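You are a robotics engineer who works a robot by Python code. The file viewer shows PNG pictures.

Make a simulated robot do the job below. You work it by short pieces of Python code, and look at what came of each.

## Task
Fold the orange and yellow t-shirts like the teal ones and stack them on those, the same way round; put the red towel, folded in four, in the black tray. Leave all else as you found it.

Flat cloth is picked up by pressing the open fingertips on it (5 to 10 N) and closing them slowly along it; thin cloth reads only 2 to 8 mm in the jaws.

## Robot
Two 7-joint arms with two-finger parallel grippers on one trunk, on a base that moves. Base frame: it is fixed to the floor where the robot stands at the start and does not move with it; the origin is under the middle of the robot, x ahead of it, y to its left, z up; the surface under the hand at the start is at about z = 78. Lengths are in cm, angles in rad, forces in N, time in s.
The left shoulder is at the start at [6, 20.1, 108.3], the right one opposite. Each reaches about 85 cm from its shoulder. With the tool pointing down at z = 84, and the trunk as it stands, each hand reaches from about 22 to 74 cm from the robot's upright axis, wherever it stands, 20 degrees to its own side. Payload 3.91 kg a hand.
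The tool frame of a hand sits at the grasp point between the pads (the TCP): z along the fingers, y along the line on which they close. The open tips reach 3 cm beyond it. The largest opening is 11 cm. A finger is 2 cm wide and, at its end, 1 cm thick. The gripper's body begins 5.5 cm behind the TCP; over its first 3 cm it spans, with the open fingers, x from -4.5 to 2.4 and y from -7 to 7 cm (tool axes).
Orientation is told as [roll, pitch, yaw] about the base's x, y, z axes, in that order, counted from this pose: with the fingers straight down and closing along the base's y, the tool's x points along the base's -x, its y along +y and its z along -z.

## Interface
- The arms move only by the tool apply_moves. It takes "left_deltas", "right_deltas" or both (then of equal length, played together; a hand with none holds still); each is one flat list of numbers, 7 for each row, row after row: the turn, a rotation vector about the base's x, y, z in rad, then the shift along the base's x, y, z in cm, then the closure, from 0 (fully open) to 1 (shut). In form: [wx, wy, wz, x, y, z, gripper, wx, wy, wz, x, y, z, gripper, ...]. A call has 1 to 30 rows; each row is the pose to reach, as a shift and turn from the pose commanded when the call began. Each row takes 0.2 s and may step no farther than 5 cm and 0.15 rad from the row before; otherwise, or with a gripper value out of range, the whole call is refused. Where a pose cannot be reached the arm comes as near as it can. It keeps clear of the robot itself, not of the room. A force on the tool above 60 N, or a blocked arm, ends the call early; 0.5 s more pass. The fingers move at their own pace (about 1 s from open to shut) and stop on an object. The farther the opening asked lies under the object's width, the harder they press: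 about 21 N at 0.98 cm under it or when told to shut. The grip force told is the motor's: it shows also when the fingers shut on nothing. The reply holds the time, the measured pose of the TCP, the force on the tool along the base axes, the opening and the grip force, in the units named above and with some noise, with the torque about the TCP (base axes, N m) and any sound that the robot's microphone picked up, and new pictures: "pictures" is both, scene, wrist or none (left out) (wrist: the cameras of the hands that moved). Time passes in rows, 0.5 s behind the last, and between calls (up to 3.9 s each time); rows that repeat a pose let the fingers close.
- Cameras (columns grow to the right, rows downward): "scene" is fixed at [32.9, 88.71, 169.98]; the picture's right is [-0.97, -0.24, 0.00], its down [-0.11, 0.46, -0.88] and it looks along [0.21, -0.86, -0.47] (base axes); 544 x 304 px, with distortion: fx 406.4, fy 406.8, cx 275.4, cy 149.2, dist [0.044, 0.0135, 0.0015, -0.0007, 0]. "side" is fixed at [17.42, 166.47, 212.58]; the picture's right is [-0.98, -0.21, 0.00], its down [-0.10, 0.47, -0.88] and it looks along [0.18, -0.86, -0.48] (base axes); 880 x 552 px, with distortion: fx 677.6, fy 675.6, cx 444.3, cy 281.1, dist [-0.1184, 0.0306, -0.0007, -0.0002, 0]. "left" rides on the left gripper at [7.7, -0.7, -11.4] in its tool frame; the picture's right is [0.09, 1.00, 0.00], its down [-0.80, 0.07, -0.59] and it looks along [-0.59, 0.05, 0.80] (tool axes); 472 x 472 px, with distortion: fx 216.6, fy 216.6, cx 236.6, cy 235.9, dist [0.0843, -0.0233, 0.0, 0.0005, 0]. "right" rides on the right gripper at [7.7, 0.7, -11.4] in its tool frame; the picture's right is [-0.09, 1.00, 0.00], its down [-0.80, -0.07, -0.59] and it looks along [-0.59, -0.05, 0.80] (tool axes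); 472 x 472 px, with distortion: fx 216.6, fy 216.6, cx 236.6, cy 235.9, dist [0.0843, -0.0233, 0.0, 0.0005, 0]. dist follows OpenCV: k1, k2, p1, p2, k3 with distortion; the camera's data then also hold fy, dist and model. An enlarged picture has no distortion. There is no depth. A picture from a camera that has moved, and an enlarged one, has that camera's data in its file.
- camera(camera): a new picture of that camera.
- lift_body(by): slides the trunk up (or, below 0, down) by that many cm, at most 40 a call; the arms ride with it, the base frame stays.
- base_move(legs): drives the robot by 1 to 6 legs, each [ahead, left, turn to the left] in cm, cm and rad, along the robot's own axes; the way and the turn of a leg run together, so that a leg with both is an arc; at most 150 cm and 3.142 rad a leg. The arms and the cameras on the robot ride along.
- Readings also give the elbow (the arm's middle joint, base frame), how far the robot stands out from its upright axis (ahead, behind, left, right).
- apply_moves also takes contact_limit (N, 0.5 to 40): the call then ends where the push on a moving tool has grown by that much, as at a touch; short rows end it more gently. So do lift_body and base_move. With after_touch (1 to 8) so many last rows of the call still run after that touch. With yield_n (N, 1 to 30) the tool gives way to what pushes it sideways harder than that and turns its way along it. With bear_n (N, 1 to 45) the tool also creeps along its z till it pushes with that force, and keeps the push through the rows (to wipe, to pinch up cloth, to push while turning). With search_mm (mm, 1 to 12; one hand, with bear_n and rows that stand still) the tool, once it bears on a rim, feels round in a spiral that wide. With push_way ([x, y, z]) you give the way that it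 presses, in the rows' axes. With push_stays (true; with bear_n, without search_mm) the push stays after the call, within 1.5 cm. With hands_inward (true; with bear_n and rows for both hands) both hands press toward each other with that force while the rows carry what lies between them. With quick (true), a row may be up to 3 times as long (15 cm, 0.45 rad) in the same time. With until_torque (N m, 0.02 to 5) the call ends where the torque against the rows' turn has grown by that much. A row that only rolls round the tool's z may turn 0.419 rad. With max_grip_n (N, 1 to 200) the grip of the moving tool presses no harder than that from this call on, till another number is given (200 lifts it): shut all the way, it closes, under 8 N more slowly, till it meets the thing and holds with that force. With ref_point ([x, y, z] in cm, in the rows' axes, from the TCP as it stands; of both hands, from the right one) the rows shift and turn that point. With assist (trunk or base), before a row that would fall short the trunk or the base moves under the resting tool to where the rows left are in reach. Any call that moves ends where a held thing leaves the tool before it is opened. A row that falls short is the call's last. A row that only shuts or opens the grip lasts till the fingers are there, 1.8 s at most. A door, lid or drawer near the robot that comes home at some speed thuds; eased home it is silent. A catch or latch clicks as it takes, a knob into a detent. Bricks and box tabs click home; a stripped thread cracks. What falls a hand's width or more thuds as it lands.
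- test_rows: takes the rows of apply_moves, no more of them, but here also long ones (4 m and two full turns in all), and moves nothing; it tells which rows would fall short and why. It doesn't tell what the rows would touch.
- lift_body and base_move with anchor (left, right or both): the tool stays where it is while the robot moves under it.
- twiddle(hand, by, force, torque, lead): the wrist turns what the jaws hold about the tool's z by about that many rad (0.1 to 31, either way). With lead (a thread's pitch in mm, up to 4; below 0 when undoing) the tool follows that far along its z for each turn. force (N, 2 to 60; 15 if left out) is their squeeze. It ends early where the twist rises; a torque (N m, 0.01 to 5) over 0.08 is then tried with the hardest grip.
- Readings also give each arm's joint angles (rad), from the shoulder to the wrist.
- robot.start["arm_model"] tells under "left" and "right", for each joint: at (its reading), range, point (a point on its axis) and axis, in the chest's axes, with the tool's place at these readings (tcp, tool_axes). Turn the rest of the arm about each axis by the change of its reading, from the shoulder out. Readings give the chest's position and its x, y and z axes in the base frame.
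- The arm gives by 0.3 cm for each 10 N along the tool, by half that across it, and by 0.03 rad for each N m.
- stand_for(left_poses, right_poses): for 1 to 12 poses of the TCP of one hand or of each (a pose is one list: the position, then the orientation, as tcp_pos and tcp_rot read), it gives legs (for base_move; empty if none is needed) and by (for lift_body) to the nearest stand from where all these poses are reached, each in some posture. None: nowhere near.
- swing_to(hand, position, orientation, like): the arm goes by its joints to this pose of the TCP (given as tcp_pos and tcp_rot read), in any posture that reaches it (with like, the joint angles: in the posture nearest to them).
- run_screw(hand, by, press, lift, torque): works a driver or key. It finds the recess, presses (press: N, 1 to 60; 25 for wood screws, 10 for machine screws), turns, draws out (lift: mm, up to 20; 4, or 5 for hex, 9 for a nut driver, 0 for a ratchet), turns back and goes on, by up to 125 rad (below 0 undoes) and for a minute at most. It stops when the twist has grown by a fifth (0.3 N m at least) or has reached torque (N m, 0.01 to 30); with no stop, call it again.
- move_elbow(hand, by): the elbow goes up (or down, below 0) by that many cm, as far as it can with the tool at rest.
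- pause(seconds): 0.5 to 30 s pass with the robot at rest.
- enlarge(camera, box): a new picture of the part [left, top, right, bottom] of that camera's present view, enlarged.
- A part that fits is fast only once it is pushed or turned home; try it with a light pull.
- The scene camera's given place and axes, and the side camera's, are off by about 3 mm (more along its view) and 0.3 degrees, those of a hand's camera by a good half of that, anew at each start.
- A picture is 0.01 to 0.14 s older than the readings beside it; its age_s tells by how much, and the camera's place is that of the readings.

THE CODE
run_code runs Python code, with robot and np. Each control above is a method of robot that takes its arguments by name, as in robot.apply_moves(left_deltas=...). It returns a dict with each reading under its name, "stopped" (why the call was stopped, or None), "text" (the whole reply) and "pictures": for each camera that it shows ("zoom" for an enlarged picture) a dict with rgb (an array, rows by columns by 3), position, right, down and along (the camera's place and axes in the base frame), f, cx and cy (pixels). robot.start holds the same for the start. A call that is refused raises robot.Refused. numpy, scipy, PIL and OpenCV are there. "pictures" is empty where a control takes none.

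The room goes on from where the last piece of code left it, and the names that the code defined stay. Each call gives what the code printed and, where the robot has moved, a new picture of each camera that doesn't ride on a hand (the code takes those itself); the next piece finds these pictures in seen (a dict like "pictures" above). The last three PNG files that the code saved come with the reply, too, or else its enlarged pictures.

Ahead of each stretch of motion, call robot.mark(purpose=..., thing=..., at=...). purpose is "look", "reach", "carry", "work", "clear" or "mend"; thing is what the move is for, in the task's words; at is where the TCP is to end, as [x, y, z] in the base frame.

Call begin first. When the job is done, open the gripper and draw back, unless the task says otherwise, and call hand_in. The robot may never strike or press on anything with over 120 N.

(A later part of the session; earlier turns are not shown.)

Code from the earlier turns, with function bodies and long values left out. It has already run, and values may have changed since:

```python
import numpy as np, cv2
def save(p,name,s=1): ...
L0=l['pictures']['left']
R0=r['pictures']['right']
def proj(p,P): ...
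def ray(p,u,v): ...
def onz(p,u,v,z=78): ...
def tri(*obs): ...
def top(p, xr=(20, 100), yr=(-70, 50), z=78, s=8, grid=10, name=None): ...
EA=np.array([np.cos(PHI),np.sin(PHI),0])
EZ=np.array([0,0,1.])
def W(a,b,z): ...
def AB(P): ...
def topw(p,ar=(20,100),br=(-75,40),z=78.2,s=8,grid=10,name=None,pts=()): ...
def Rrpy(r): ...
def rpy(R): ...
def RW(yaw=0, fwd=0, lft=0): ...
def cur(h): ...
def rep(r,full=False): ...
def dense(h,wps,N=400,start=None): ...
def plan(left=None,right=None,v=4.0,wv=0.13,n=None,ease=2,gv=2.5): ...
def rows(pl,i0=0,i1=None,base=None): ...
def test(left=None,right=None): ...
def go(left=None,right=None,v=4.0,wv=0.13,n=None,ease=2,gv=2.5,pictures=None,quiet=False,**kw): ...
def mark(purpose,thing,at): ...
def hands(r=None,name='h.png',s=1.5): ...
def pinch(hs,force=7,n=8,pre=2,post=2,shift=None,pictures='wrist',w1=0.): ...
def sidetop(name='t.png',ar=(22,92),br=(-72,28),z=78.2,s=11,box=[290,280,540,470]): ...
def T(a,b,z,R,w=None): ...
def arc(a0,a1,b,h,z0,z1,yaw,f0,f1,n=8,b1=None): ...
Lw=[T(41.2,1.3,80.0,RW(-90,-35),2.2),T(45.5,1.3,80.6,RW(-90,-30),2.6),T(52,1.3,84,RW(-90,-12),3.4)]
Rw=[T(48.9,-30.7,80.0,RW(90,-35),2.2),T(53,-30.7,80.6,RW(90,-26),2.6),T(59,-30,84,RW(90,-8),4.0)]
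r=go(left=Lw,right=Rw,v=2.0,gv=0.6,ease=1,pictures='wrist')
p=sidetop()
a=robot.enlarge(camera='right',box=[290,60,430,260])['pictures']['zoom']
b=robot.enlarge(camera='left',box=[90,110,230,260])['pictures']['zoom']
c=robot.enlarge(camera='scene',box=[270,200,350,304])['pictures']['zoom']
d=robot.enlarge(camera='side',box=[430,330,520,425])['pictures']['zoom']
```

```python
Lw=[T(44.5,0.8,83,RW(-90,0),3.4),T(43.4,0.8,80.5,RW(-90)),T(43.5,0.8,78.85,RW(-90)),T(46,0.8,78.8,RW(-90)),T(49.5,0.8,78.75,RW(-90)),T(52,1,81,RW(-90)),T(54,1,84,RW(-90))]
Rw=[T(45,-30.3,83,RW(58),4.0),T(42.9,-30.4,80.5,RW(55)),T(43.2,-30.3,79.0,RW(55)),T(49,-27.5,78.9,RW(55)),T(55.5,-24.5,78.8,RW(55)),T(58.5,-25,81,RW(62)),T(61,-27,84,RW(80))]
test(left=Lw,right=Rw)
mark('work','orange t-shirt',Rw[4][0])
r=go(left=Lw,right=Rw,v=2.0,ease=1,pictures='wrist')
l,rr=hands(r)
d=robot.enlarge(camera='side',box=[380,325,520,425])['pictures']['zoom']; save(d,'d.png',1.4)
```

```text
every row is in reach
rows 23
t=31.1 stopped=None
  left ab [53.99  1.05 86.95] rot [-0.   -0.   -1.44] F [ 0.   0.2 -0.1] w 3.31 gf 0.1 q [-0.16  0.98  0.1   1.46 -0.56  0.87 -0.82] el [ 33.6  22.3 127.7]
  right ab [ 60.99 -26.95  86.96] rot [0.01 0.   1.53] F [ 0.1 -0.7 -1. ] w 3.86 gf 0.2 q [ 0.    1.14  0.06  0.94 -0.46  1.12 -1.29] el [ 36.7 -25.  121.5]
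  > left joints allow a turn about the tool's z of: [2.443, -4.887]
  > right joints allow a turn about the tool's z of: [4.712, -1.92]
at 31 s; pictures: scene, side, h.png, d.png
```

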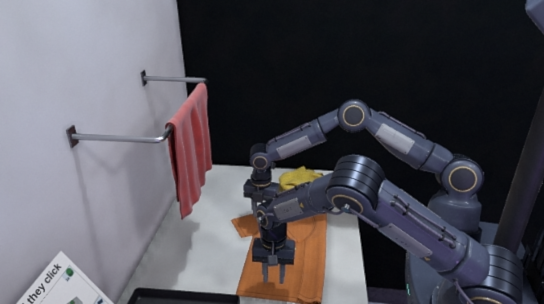

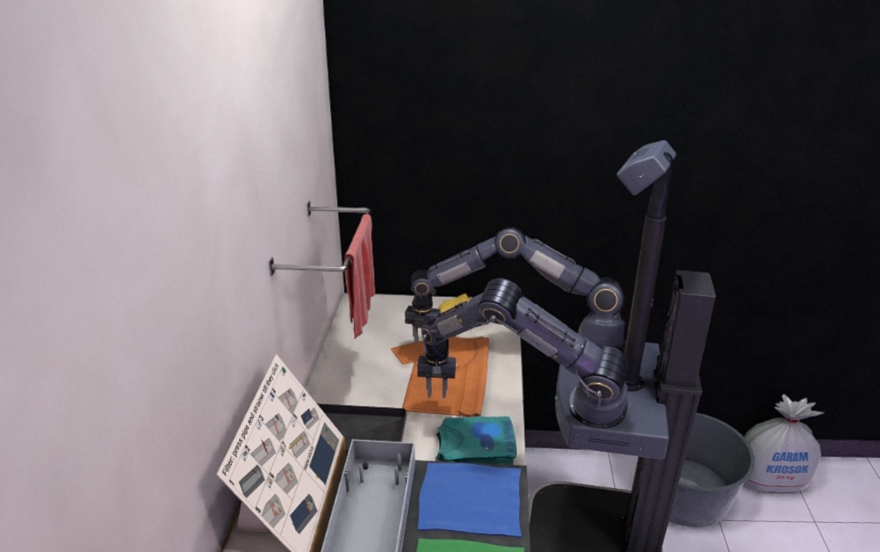

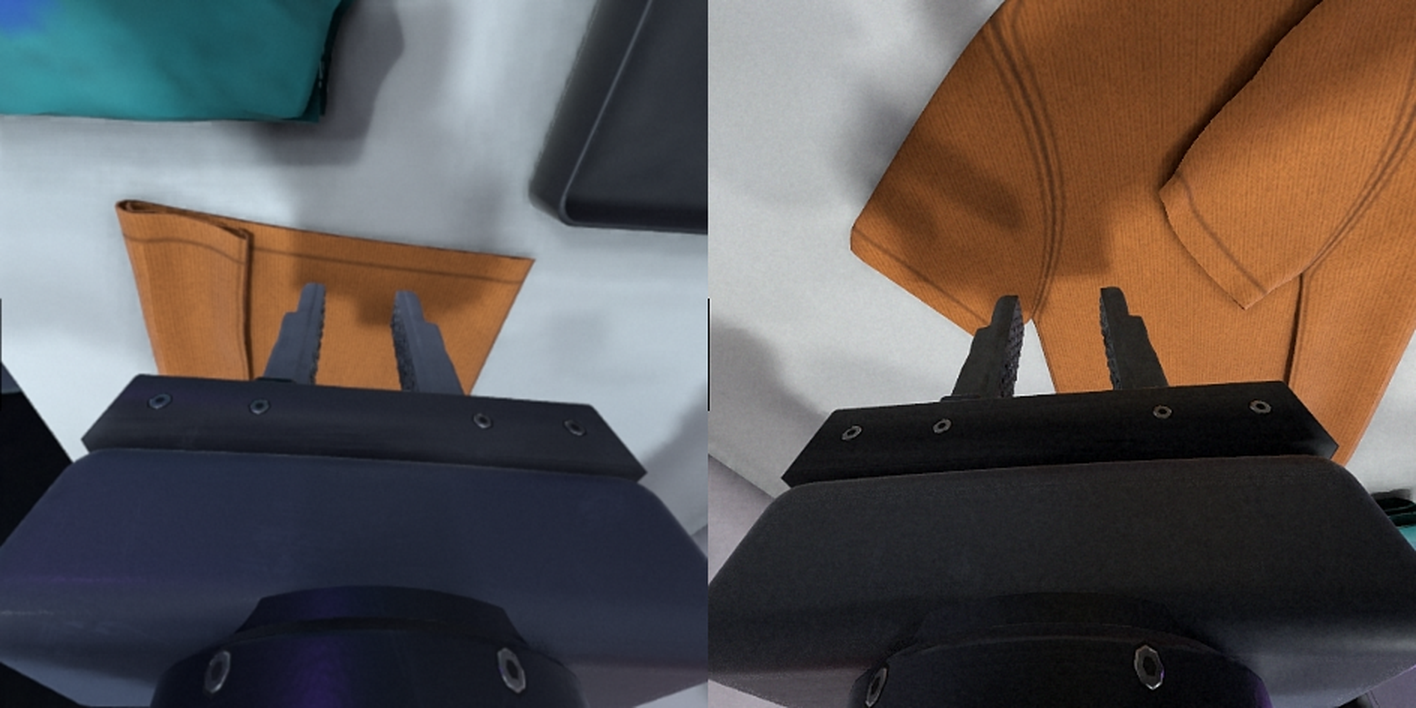

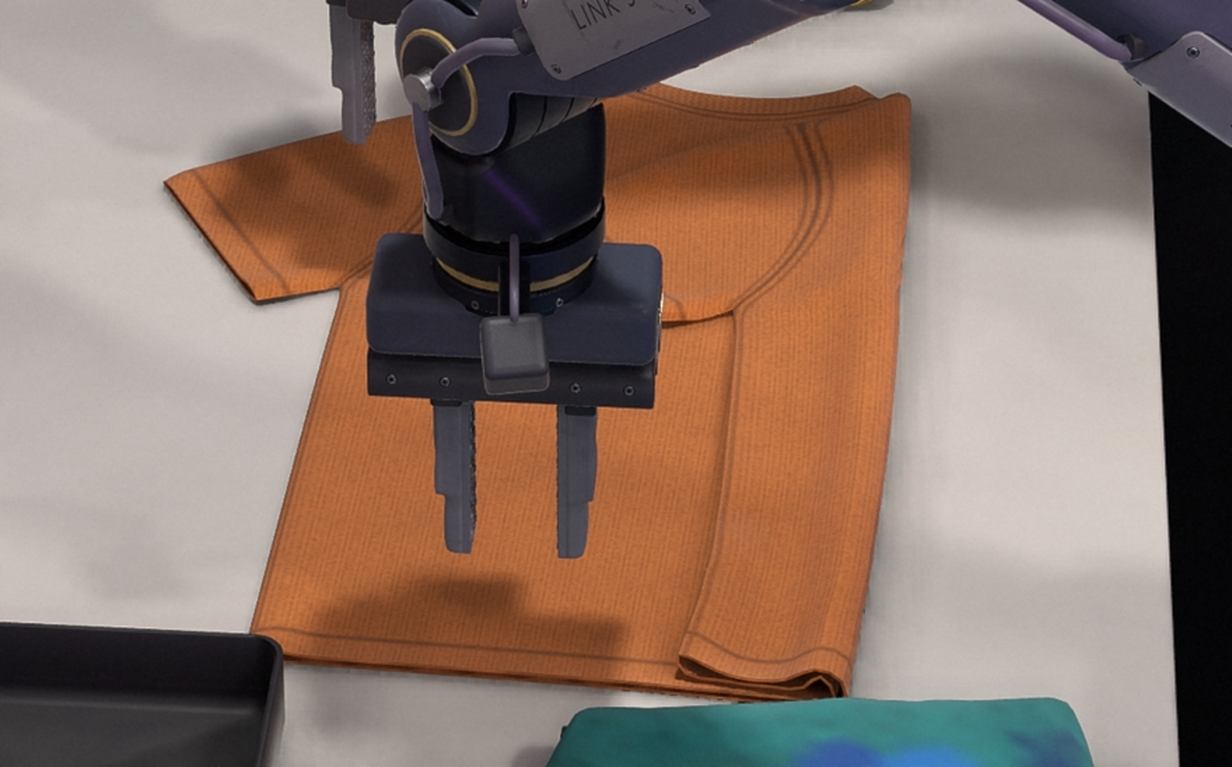

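```python
mark('reach','orange t-shirt',W(69.5,-29,87))
r=rep(robot.base_move(legs=[[6,-8,0.135]]),full=True)
l,rr=hands()
save(np.hstack([topw(l,ar=(36,76),br=(-14,10),s=20,grid=2),topw(rr,ar=(40,80),br=(-44,-18),s=20,grid=2)]),'t.png')
p=sidetop('s.png')
```

```text
t=32.6 stopped=None
  left ab [58.88 -0.07 86.94] rot [-0.  -0.  -1.3] F [ 0.2 -0.1  0.3] w 3.31 gf 0.1 q [-0.17  0.98  0.09  1.46 -0.56  0.87 -0.82] el [ 36.9  19.1 127.7]
  right ab [ 69.59 -26.88  86.93] rot [0.01 0.01 1.67] F [ 0.6 -0.5 -0.5] w 3.86 gf 0.1 q [ 0.    1.14  0.06  0.94 -0.46  1.11 -1.29] el [ 46.3 -27.4 121.5]
t: 32.6
left_tcp_pos: [58.35, 7.85, 86.94]
left_tcp_rot: [-0.002, -0.003, -1.302]
left_contact_force: [0.2, -0.1, 0.3]
left_torque: [0.0, 0.02, 0.0]
left_gripper_width: 3.31
left_grasp_force: 0.1
left_joint angles: [-0.166, 0.976, 0.094, 1.457, -0.559, 0.871, -0.819]
left_elbow: [36.9, 19.1, 127.7]
right_tcp_pos: [72.57, -17.27, 86.93]
right_tcp_rot: [0.007, 0.005, 1.665]
right_contact_force: [0.6, -0.5, -0.5]
right_torque: [0.06, 0.07, 0.02]
right_gripper_width: 3.86
right_grasp_force: 0.1
right_joint angles: [0.002, 1.14, 0.061, 0.944, -0.459, 1.115, -1.288]
right_elbow: [46.3, -27.4, 121.5]
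trunk travel left (down, up): [-52.7, 6.3]
robot x, y, heading: [6.67, -7.64, 0.138]
stands out: [70.0, 29.0, 29.0, 32.0]
chest position: [6.92, -7.55, 108.25]
chest axes: [[0.9908, 0.135, -0.0031], [-0.135, 0.9908, 0.0004], [0.0032, 0.0, 1.0]]
at 33 s; pictures: scene, side, h.png, t.png, s.png
```

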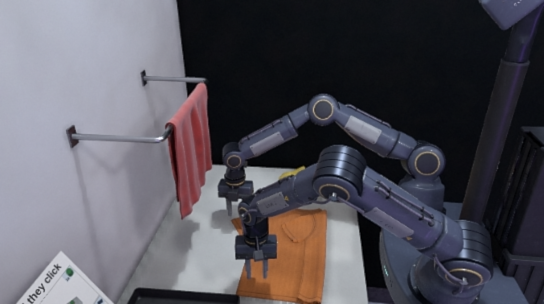

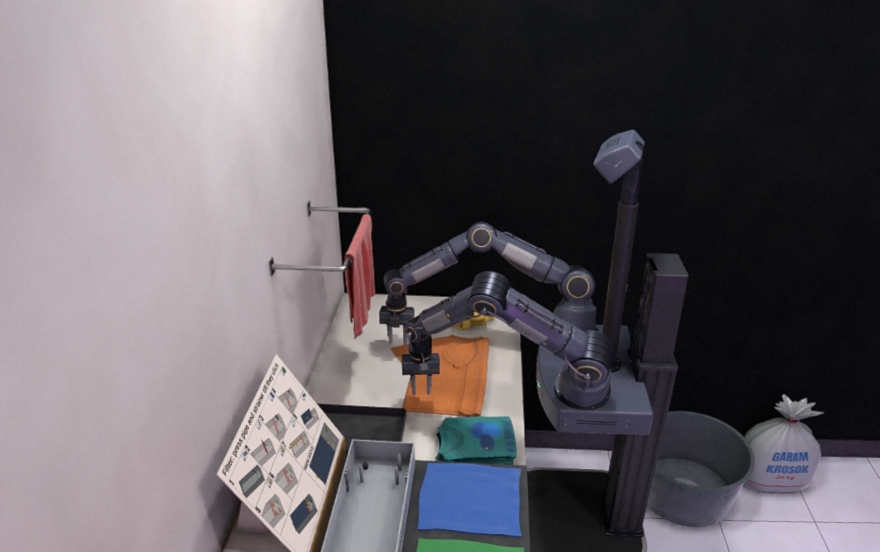

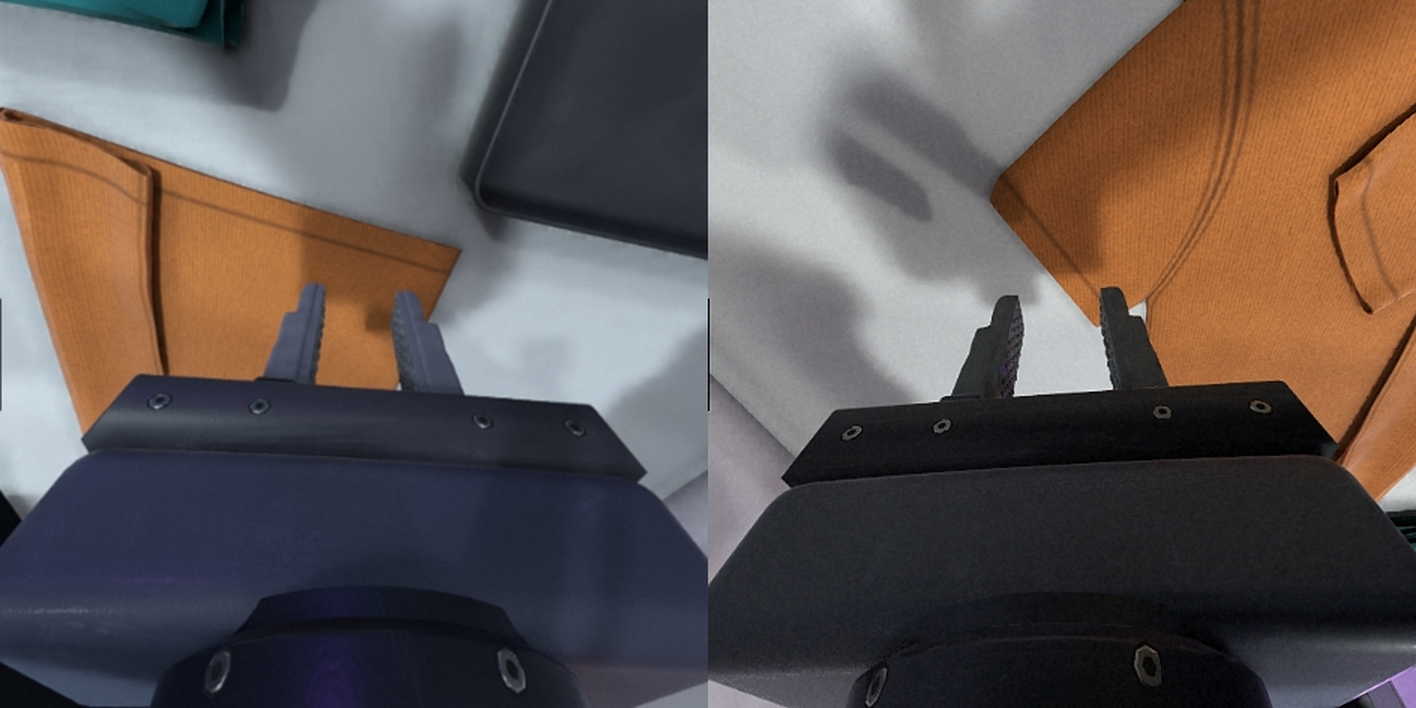

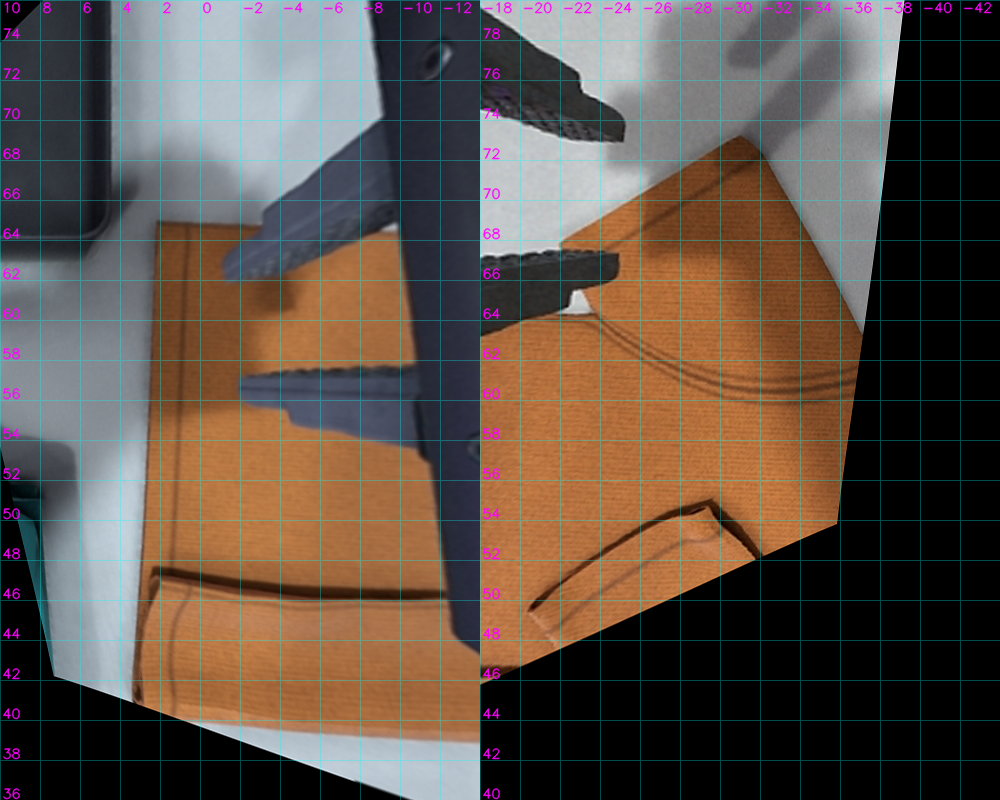

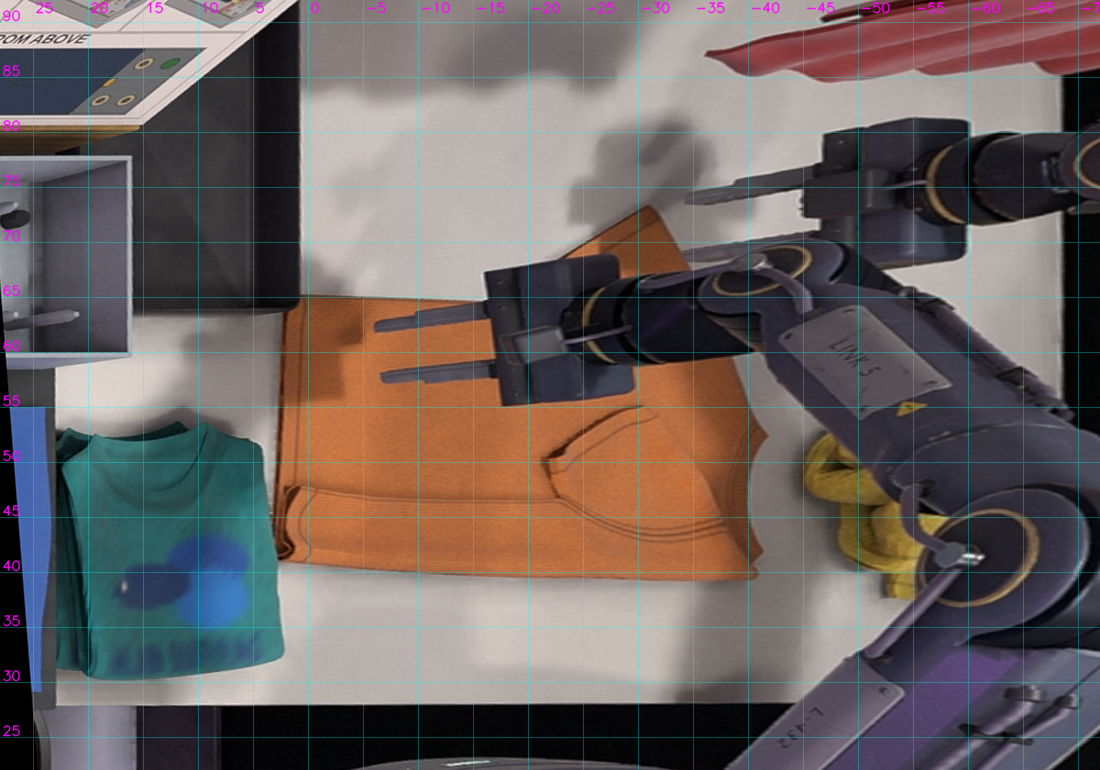

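```python
mark('reach','orange t-shirt',W(63.3,0.7,81.2))
r=go(left=[(W(62.8,0.6,84),RW(-92),2.7),(W(63.25,0.7,82.2),None,None)],right=[(W(70.3,-30.4,84),RW(90),3.4),(W(70.5,-31,82.2),None,None)],v=2.0,ease=1,quiet=True)
def touch(tg,depth=80.5,lim=3,v=0.6):
    kw={h:[(W(t[0],t[1],depth if len(t)<3 else t[2]),None,None)] for h,t in tg.items()}
    return go(v=v,ease=0,contact_limit=lim,quiet=True,**kw)
r=touch(dict(left=(63.25,0.7),right=(70.5,-31)))
r=pinch(['left','right'],shift=dict(left=-1.1*EA,right=-1.5*EA),n=7,pre=1)
l,rr=hands(r)
```

```text
rows 3
t=35.3 stopped=stopped in row 3 (right hand): the force on the tool changed by as much as was asked; the commanded pose now lies on the row's line, as far along as the tool got
  left ab [63.28  0.69 81.27] rot [-0.   -0.   -1.47] F [0.  0.5 2. ] w 2.66 gf 0.1 q [-0.09  1.17  0.12  1.23 -0.6   0.89 -1.04] el [ 40.3  19.2 121.6]
  right ab [ 70.5  -30.97  81.31] rot [0.  0.  1.7] F [ 1.  -0.2  0.8] w 3.15 gf 0.0 q [ 0.1   1.24  0.06  0.86 -0.47  1.06 -1.41] el [ 47.7 -29.1 117.3]
  > left joints allow a turn about the tool's z of: [2.094, -4.887]
  > right joints allow a turn about the tool's z of: [4.887, -1.745]
  > stopped in row 3 (right hand): the force on the tool changed by as much as was asked; the commanded pose now lies on the row's line, as far along as the tool got
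t=37.4 stopped=None
  left ab [62.3   0.71 81.22] rot [ 0.    0.   -1.47] F [1.1 1.2 8.6] w 0.0 gf 16.1 q [-0.1   1.15  0.11  1.28 -0.61  0.85 -1.02] el [ 40.   19.3 122.2]
  right ab [ 69.12 -30.95  81.22] rot [-0.   -0.    1.71] F [ 2.3 -0.6  7. ] w 0.4 gf 21.1 q [ 0.1   1.2   0.06  0.96 -0.48  1.   -1.39] el [ 47.3 -29.7 118.6]
  > left joints allow a turn about the tool's z of: [2.269, -4.887]
  > right joints allow a turn about the tool's z of: [4.887, -1.745]
at 38 s; pictures: scene, side, h.png
```

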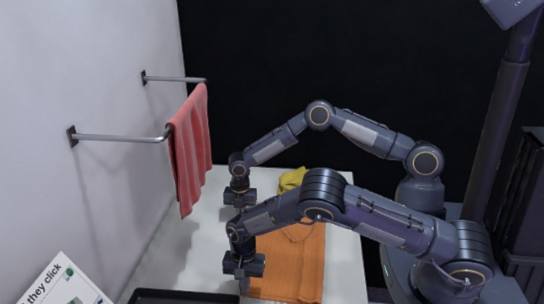

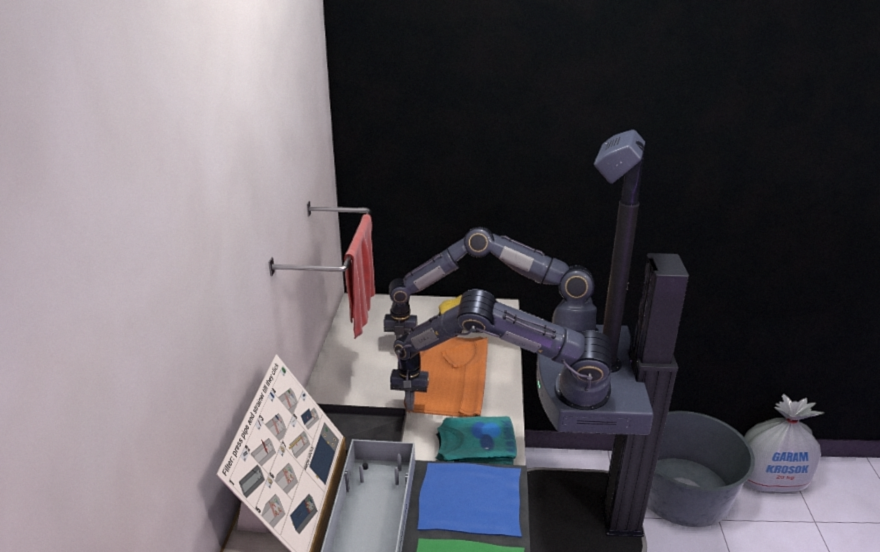

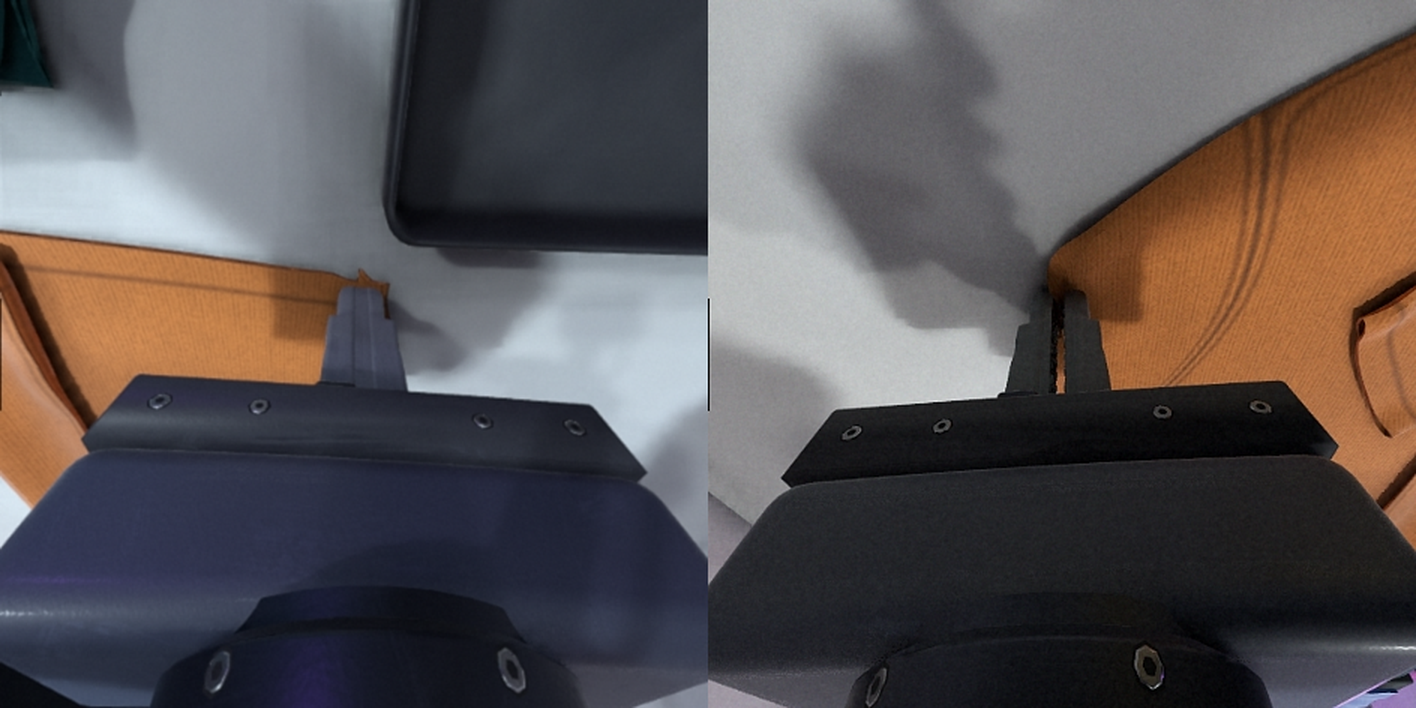

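```python
mark('mend','orange t-shirt',W(62.3,0.7,82.5))
r=go(left=[(W(62.3,0.7,82.3),None,0.6),(W(62.3,0.7,82.7),None,3.6)],v=1.0,gv=1.5,ease=0,pictures='wrist')
l,rr=hands()
z=robot.enlarge(camera='left',box=[150,130,320,280])['pictures']['zoom']
save(np.hstack([cv2.resize(z['rgb'],(600,600)),topw(z,ar=(56,68),br=(-6,6),s=50,grid=1)]),'t.png')
```

```text
rows 4
t=39.0 stopped=None
  left ab [62.15  0.72 82.38] rot [ 0.    0.   -1.47] F [0.1 0.1 0.3] w 3.55 gf 0.1 q [-0.1   1.12  0.11  1.3  -0.61  0.87 -1.02] el [ 39.6  19.3 123.1]
  right ab [ 69.06 -30.97  81.23] rot [-0.   -0.01  1.71] F [ 1.7 -0.4  5.9] w 0.4 gf 21.0 q [ 0.11  1.2   0.06  0.96 -0.48  1.   -1.39] el [ 47.3 -29.7 118.7]
  > left joints allow a turn about the tool's z of: [2.269, -4.887]
at 39 s; pictures: scene, side, h.png, t.png
```

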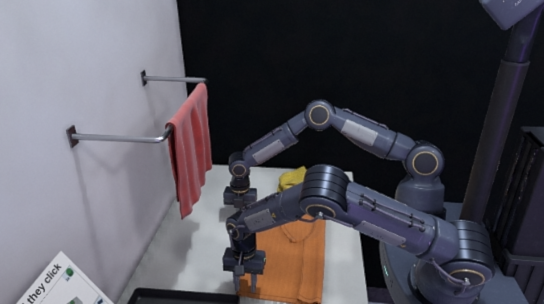

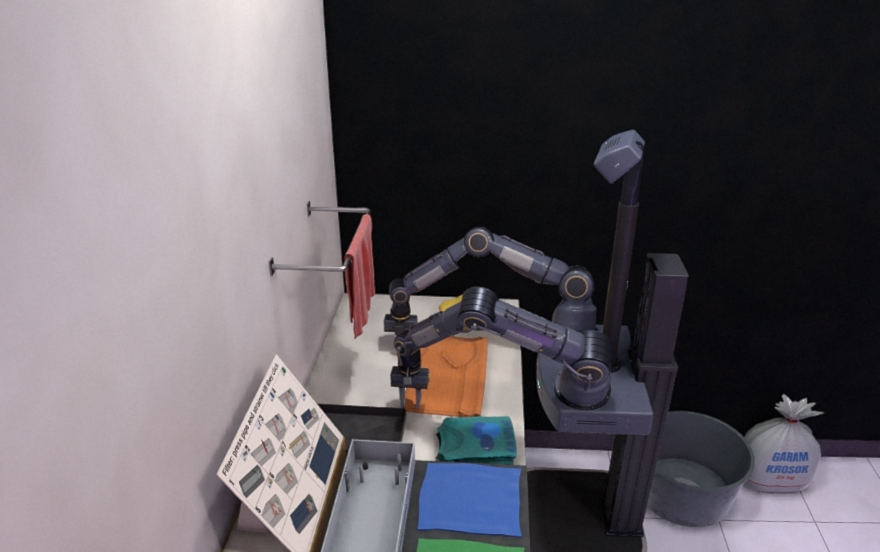

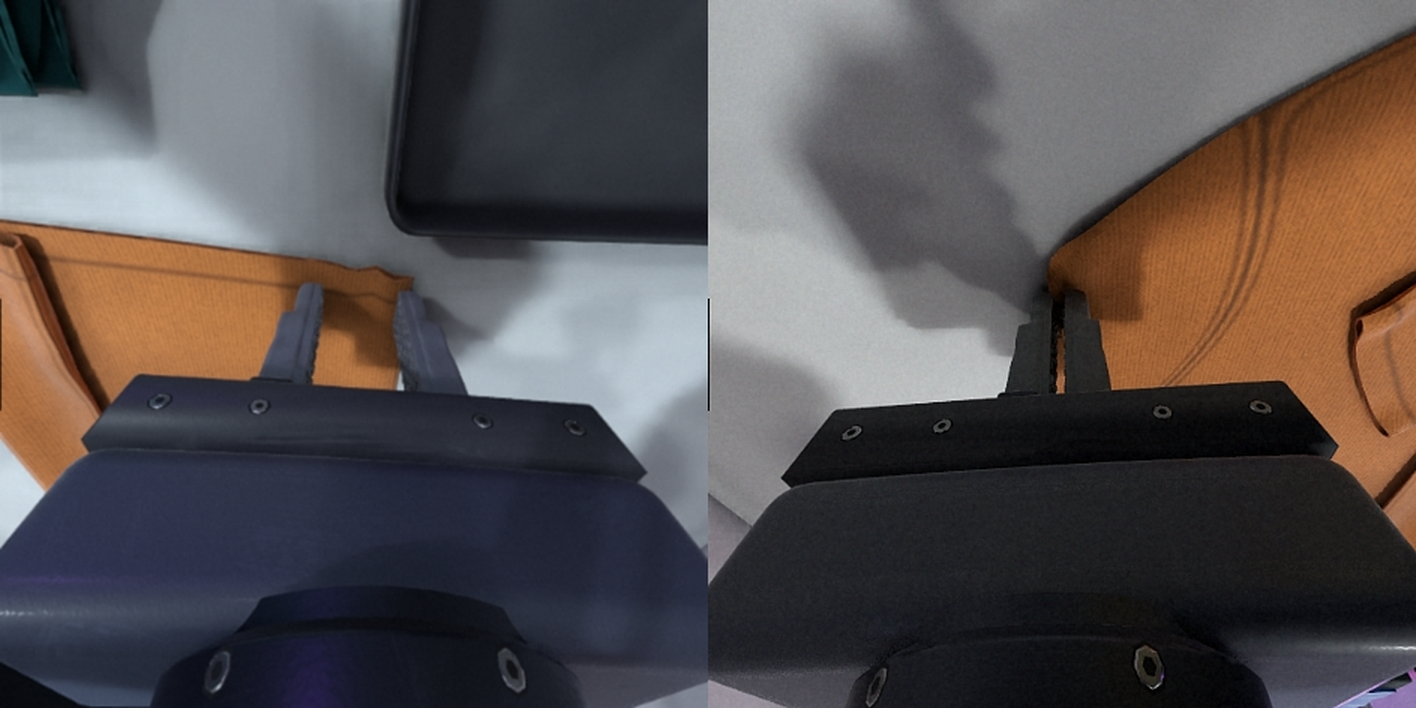

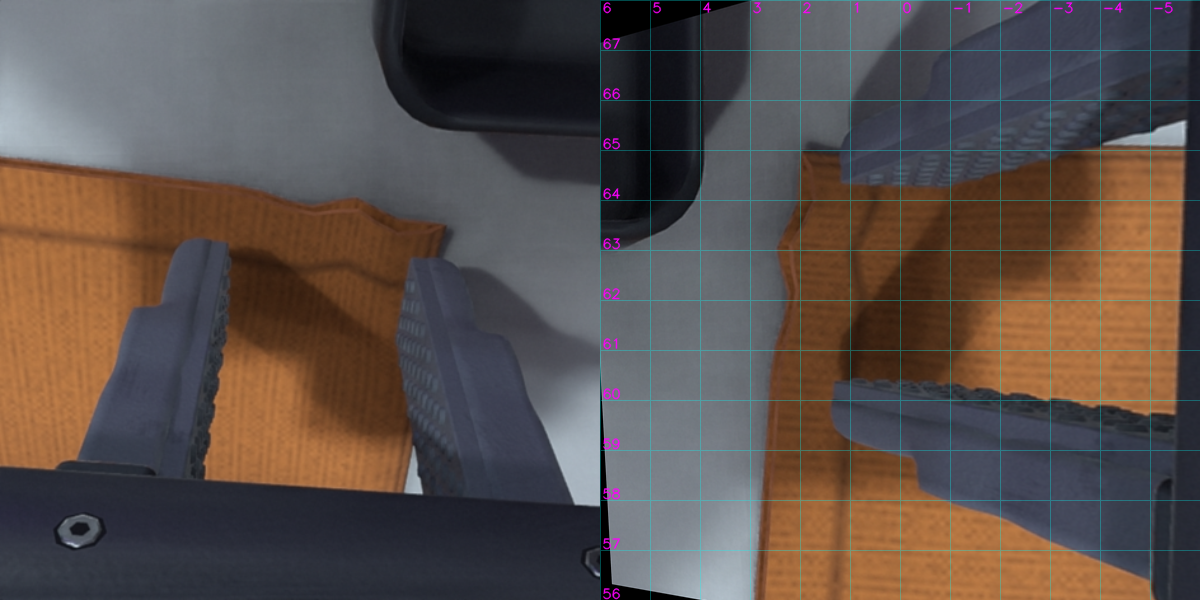

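```python
r=touch(dict(left=(62.6,0.6)))
r=pinch(['left'],shift=dict(left=-1.1*EA),n=8,pre=2)
z=robot.enlarge(camera='left',box=[150,130,320,280])['pictures']['zoom']; save(z,'t.png',1.5)
```

```text
rows 4
t=40.4 stopped=stopped in row 4 (left hand): the force on the tool changed by as much as was asked; the commanded pose now lies on the row's line, as far along as the tool got
  left ab [62.45  0.61 81.27] rot [ 0.    0.   -1.47] F [0.4 0.4 1.4] w 3.55 gf 0.0 q [-0.1   1.15  0.11  1.27 -0.61  0.87 -1.02] el [ 40.   19.1 122.2]
  right ab [ 69.07 -30.99  81.28] rot [ 0.   -0.01  1.71] F [ 0.3 -0.4  0.8] w 0.4 gf 21.0 q [ 0.11  1.2   0.06  0.96 -0.48  1.   -1.4 ] el [ 47.3 -29.8 118.6]
  > left joints allow a turn about the tool's z of: [2.269, -4.887]
  > stopped in row 4 (left hand): the force on the tool changed by as much as was asked; the commanded pose now lies on the row's line, as far along as the tool got
t=43.0 stopped=None
  left ab [61.47  0.58 81.22] rot [ 0.01  0.   -1.47] F [1.5 0.2 6.7] w 0.66 gf 2.1 q [-0.1   1.13  0.1   1.33 -0.62  0.83 -1.  ] el [ 39.7  19.2 122.8]
  right ab [ 69.07 -31.    81.28] rot [ 0.   -0.01  1.71] F [ 0.1 -0.5  0.6] w 0.4 gf 20.9 q [ 0.11  1.2   0.06  0.96 -0.48  1.   -1.4 ] el [ 47.3 -29.8 118.6]
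  > left joints allow a turn about the tool's z of: [2.269, -4.887]
at 43 s; pictures: scene, side, t.png
```

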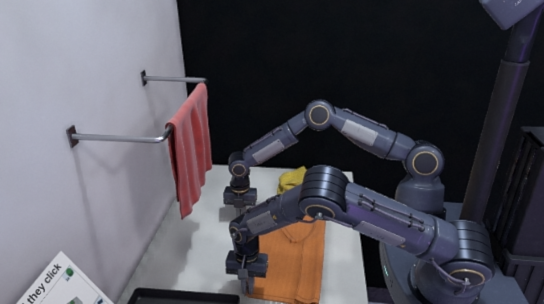

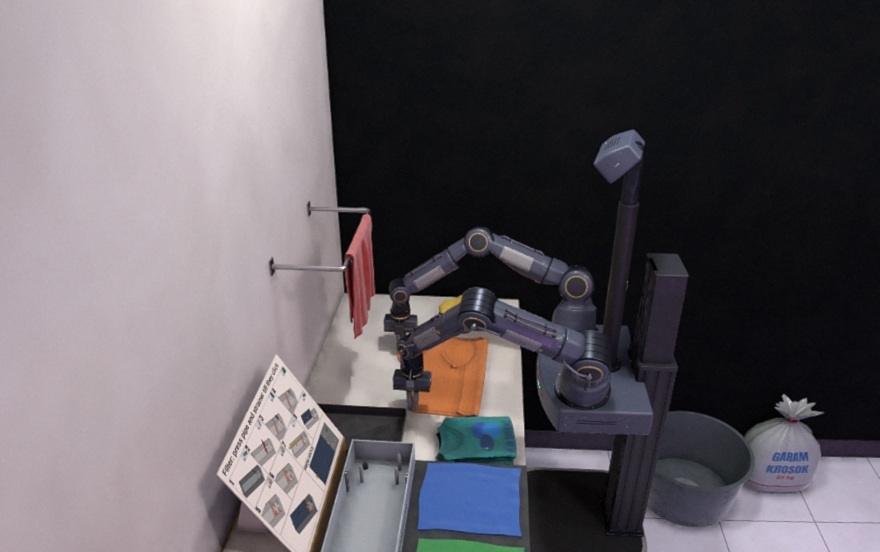

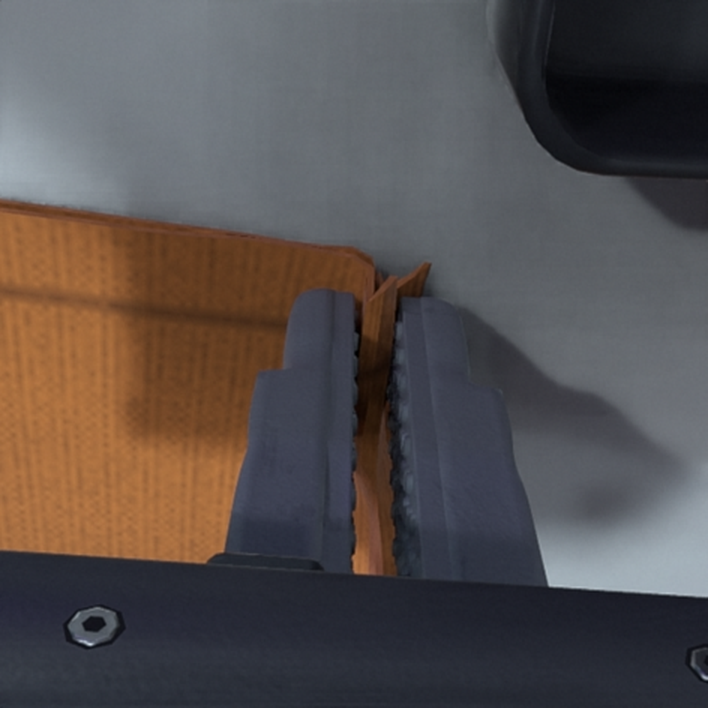

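```python
Lw=arc(61.45,58.2,0.6,1.6,78.5,79.6,-92,0,25); Rw=arc(69.05,48.3,-31,8.5,78.5,79.9,90,0,25)
mark('work','orange t-shirt',Rw[-1][0])
r=go(left=Lw,right=Rw,v=2.3,pictures='wrist')
l,rr=hands(r)
p=sidetop()
d=robot.enlarge(camera='side',box=[380,325,520,425])['pictures']['zoom']; save(d,'d.png',1.4)
```

```text
rows 16
t=47.0 stopped=None
  left ab [56.78  0.61 82.07] rot [ 0.43  0.02 -1.47] F [-0.2 -0.3  0.4] w 0.35 gf 20.8 q [-0.67  1.09 -0.57  1.86 -0.88 -0.03 -0.35] el [ 34.9   4.4 129.2]
  right ab [ 47.03 -31.    82.62] rot [-0.43  0.    1.7 ] F [ 0.5 -0.5 -0.2] w 0.38 gf 20.8 q [-0.54  0.98 -0.83  2.27 -0.67 -0.46 -0.82] el [ 38.2 -16.5 130.9]
  > left joints allow a turn about the tool's z of: [2.793, -5.934]
  > right joints allow a turn about the tool's z of: [6.283, -1.047]
at 47 s; pictures: scene, side, h.png, t.png, d.png
```

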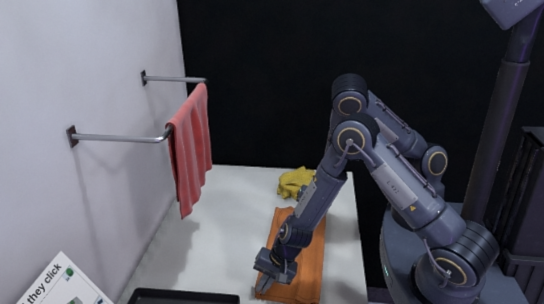

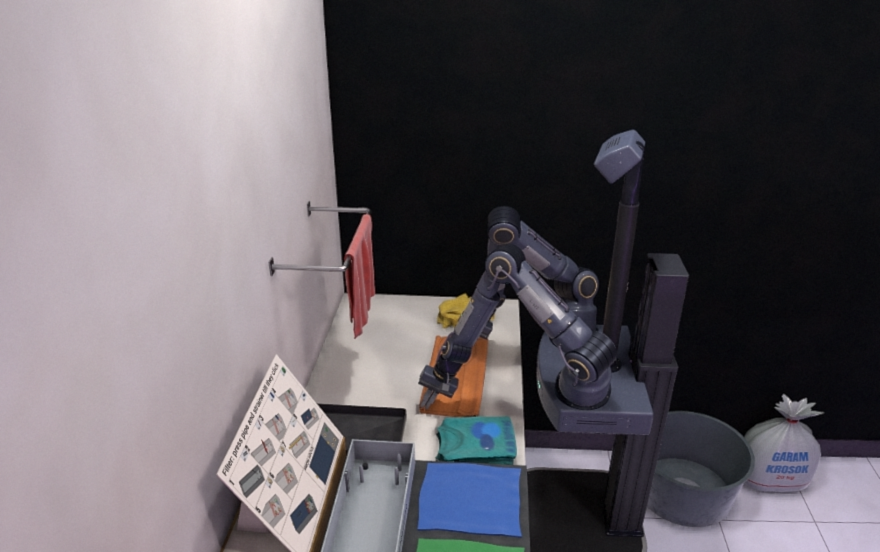

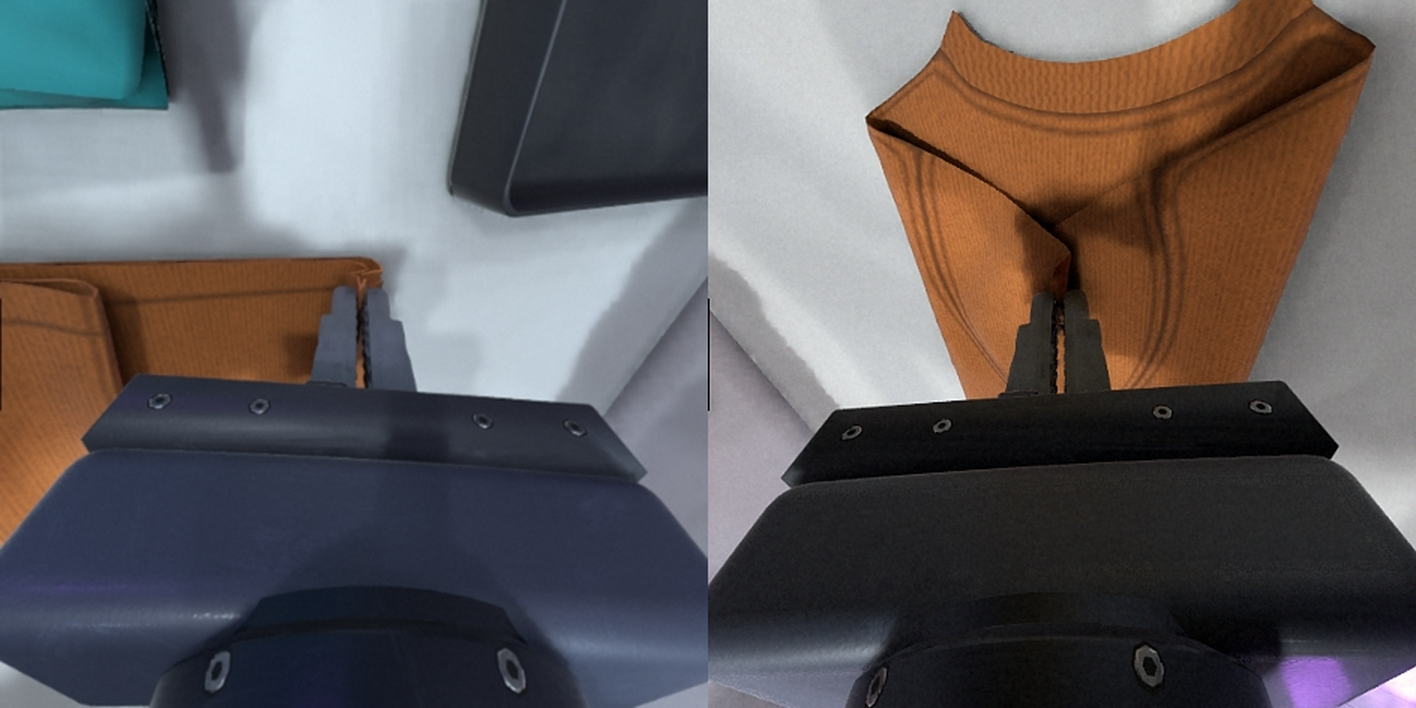

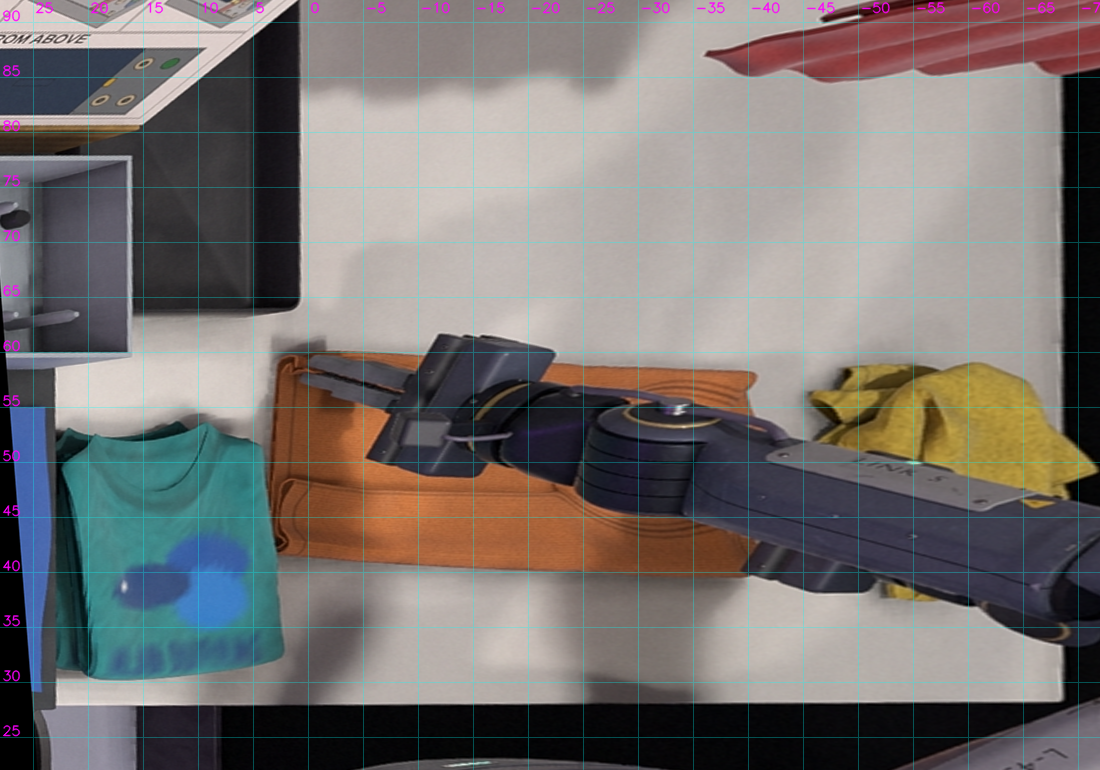

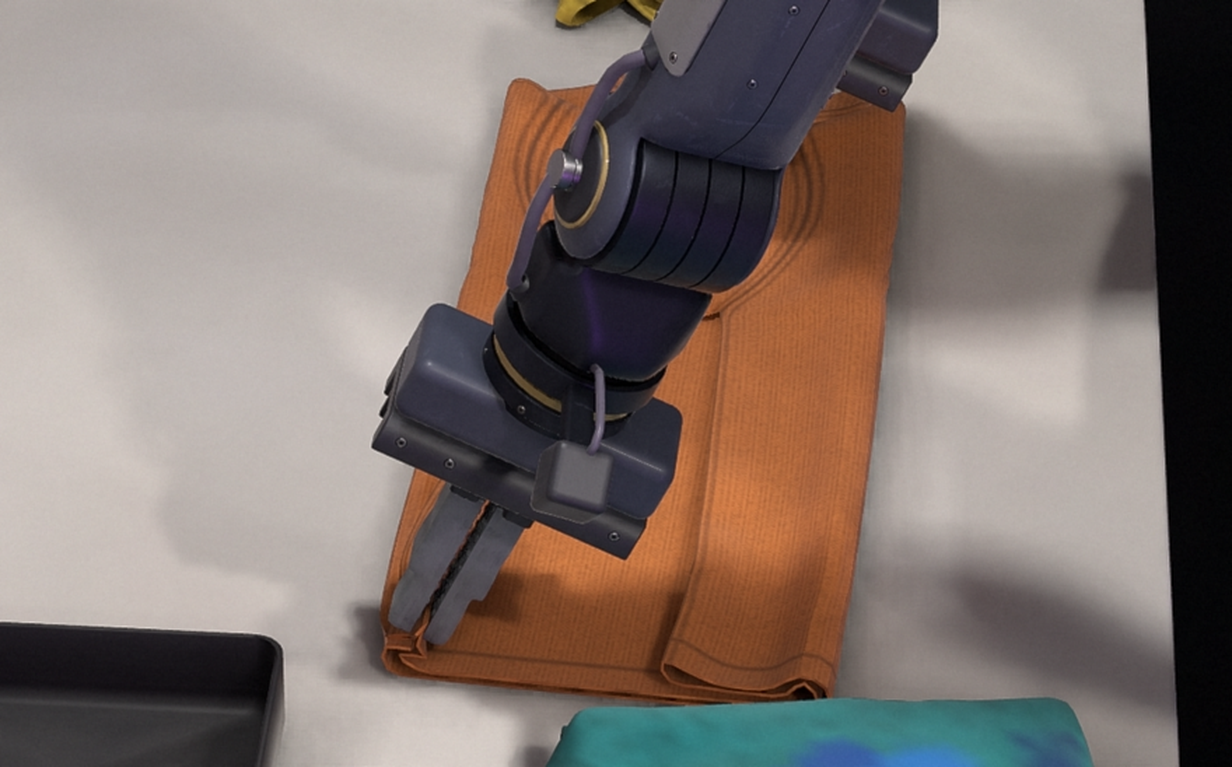

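```python
Lw=[T(57.9,0.6,79.55,RW(-92,18),1.7),T(57.0,0.6,79.15,RW(-92,5)),T(55,0.6,78.85,RW(-92,0)),T(52,0.6,78.75,RW(-92,0)),T(50.5,0,81,RW(-92,0)),T(50,-2,86,RW(-92,0),4)]
Rw=[T(48.1,-31,79.95,RW(90,18),1.9),T(47.0,-30.8,79.45,RW(92,5)),T(44.5,-30.2,79.25,RW(92,0)),T(41.3,-29.5,79.2,RW(92,0)),T(40.3,-29.8,81.5,RW(92,0)),T(41,-32,86,RW(92,0),4)]
mark('clear','orange t-shirt',Rw[-1][0])
r=go(left=Lw,right=Rw,v=1.6,gv=0.7,ease=1,pictures='wrist')
l,rr=hands(r)
p=sidetop()
d=robot.enlarge(camera='side',box=[380,325,520,425])['pictures']['zoom']; save(d,'d.png',1.4)
```

```text
rows 15
t=50.5 stopped=None
  left ab [49.98 -2.01 88.93] rot [ 0.   -0.   -1.47] F [-0.1  0.1 -0.2] w 4.02 gf 0.0 q [-0.22  0.82  0.15  1.79 -0.66  0.77 -0.74] el [ 33.2  19.3 131.9]
  right ab [ 40.94 -31.96  89.  ] rot [-0.01 -0.    1.74] F [ 0.6 -0.4 -0.5] w 4.02 gf 0.1 q [ 0.12  0.46  0.03  2.21 -0.74  0.55 -1.05] el [ 31.7 -36.7 136.1]
  > left joints allow a turn about the tool's z of: [2.618, -5.061]
  > right joints allow a turn about the tool's z of: [5.76, -2.269]
at 51 s; pictures: scene, side, h.png, t.png, d.png
```

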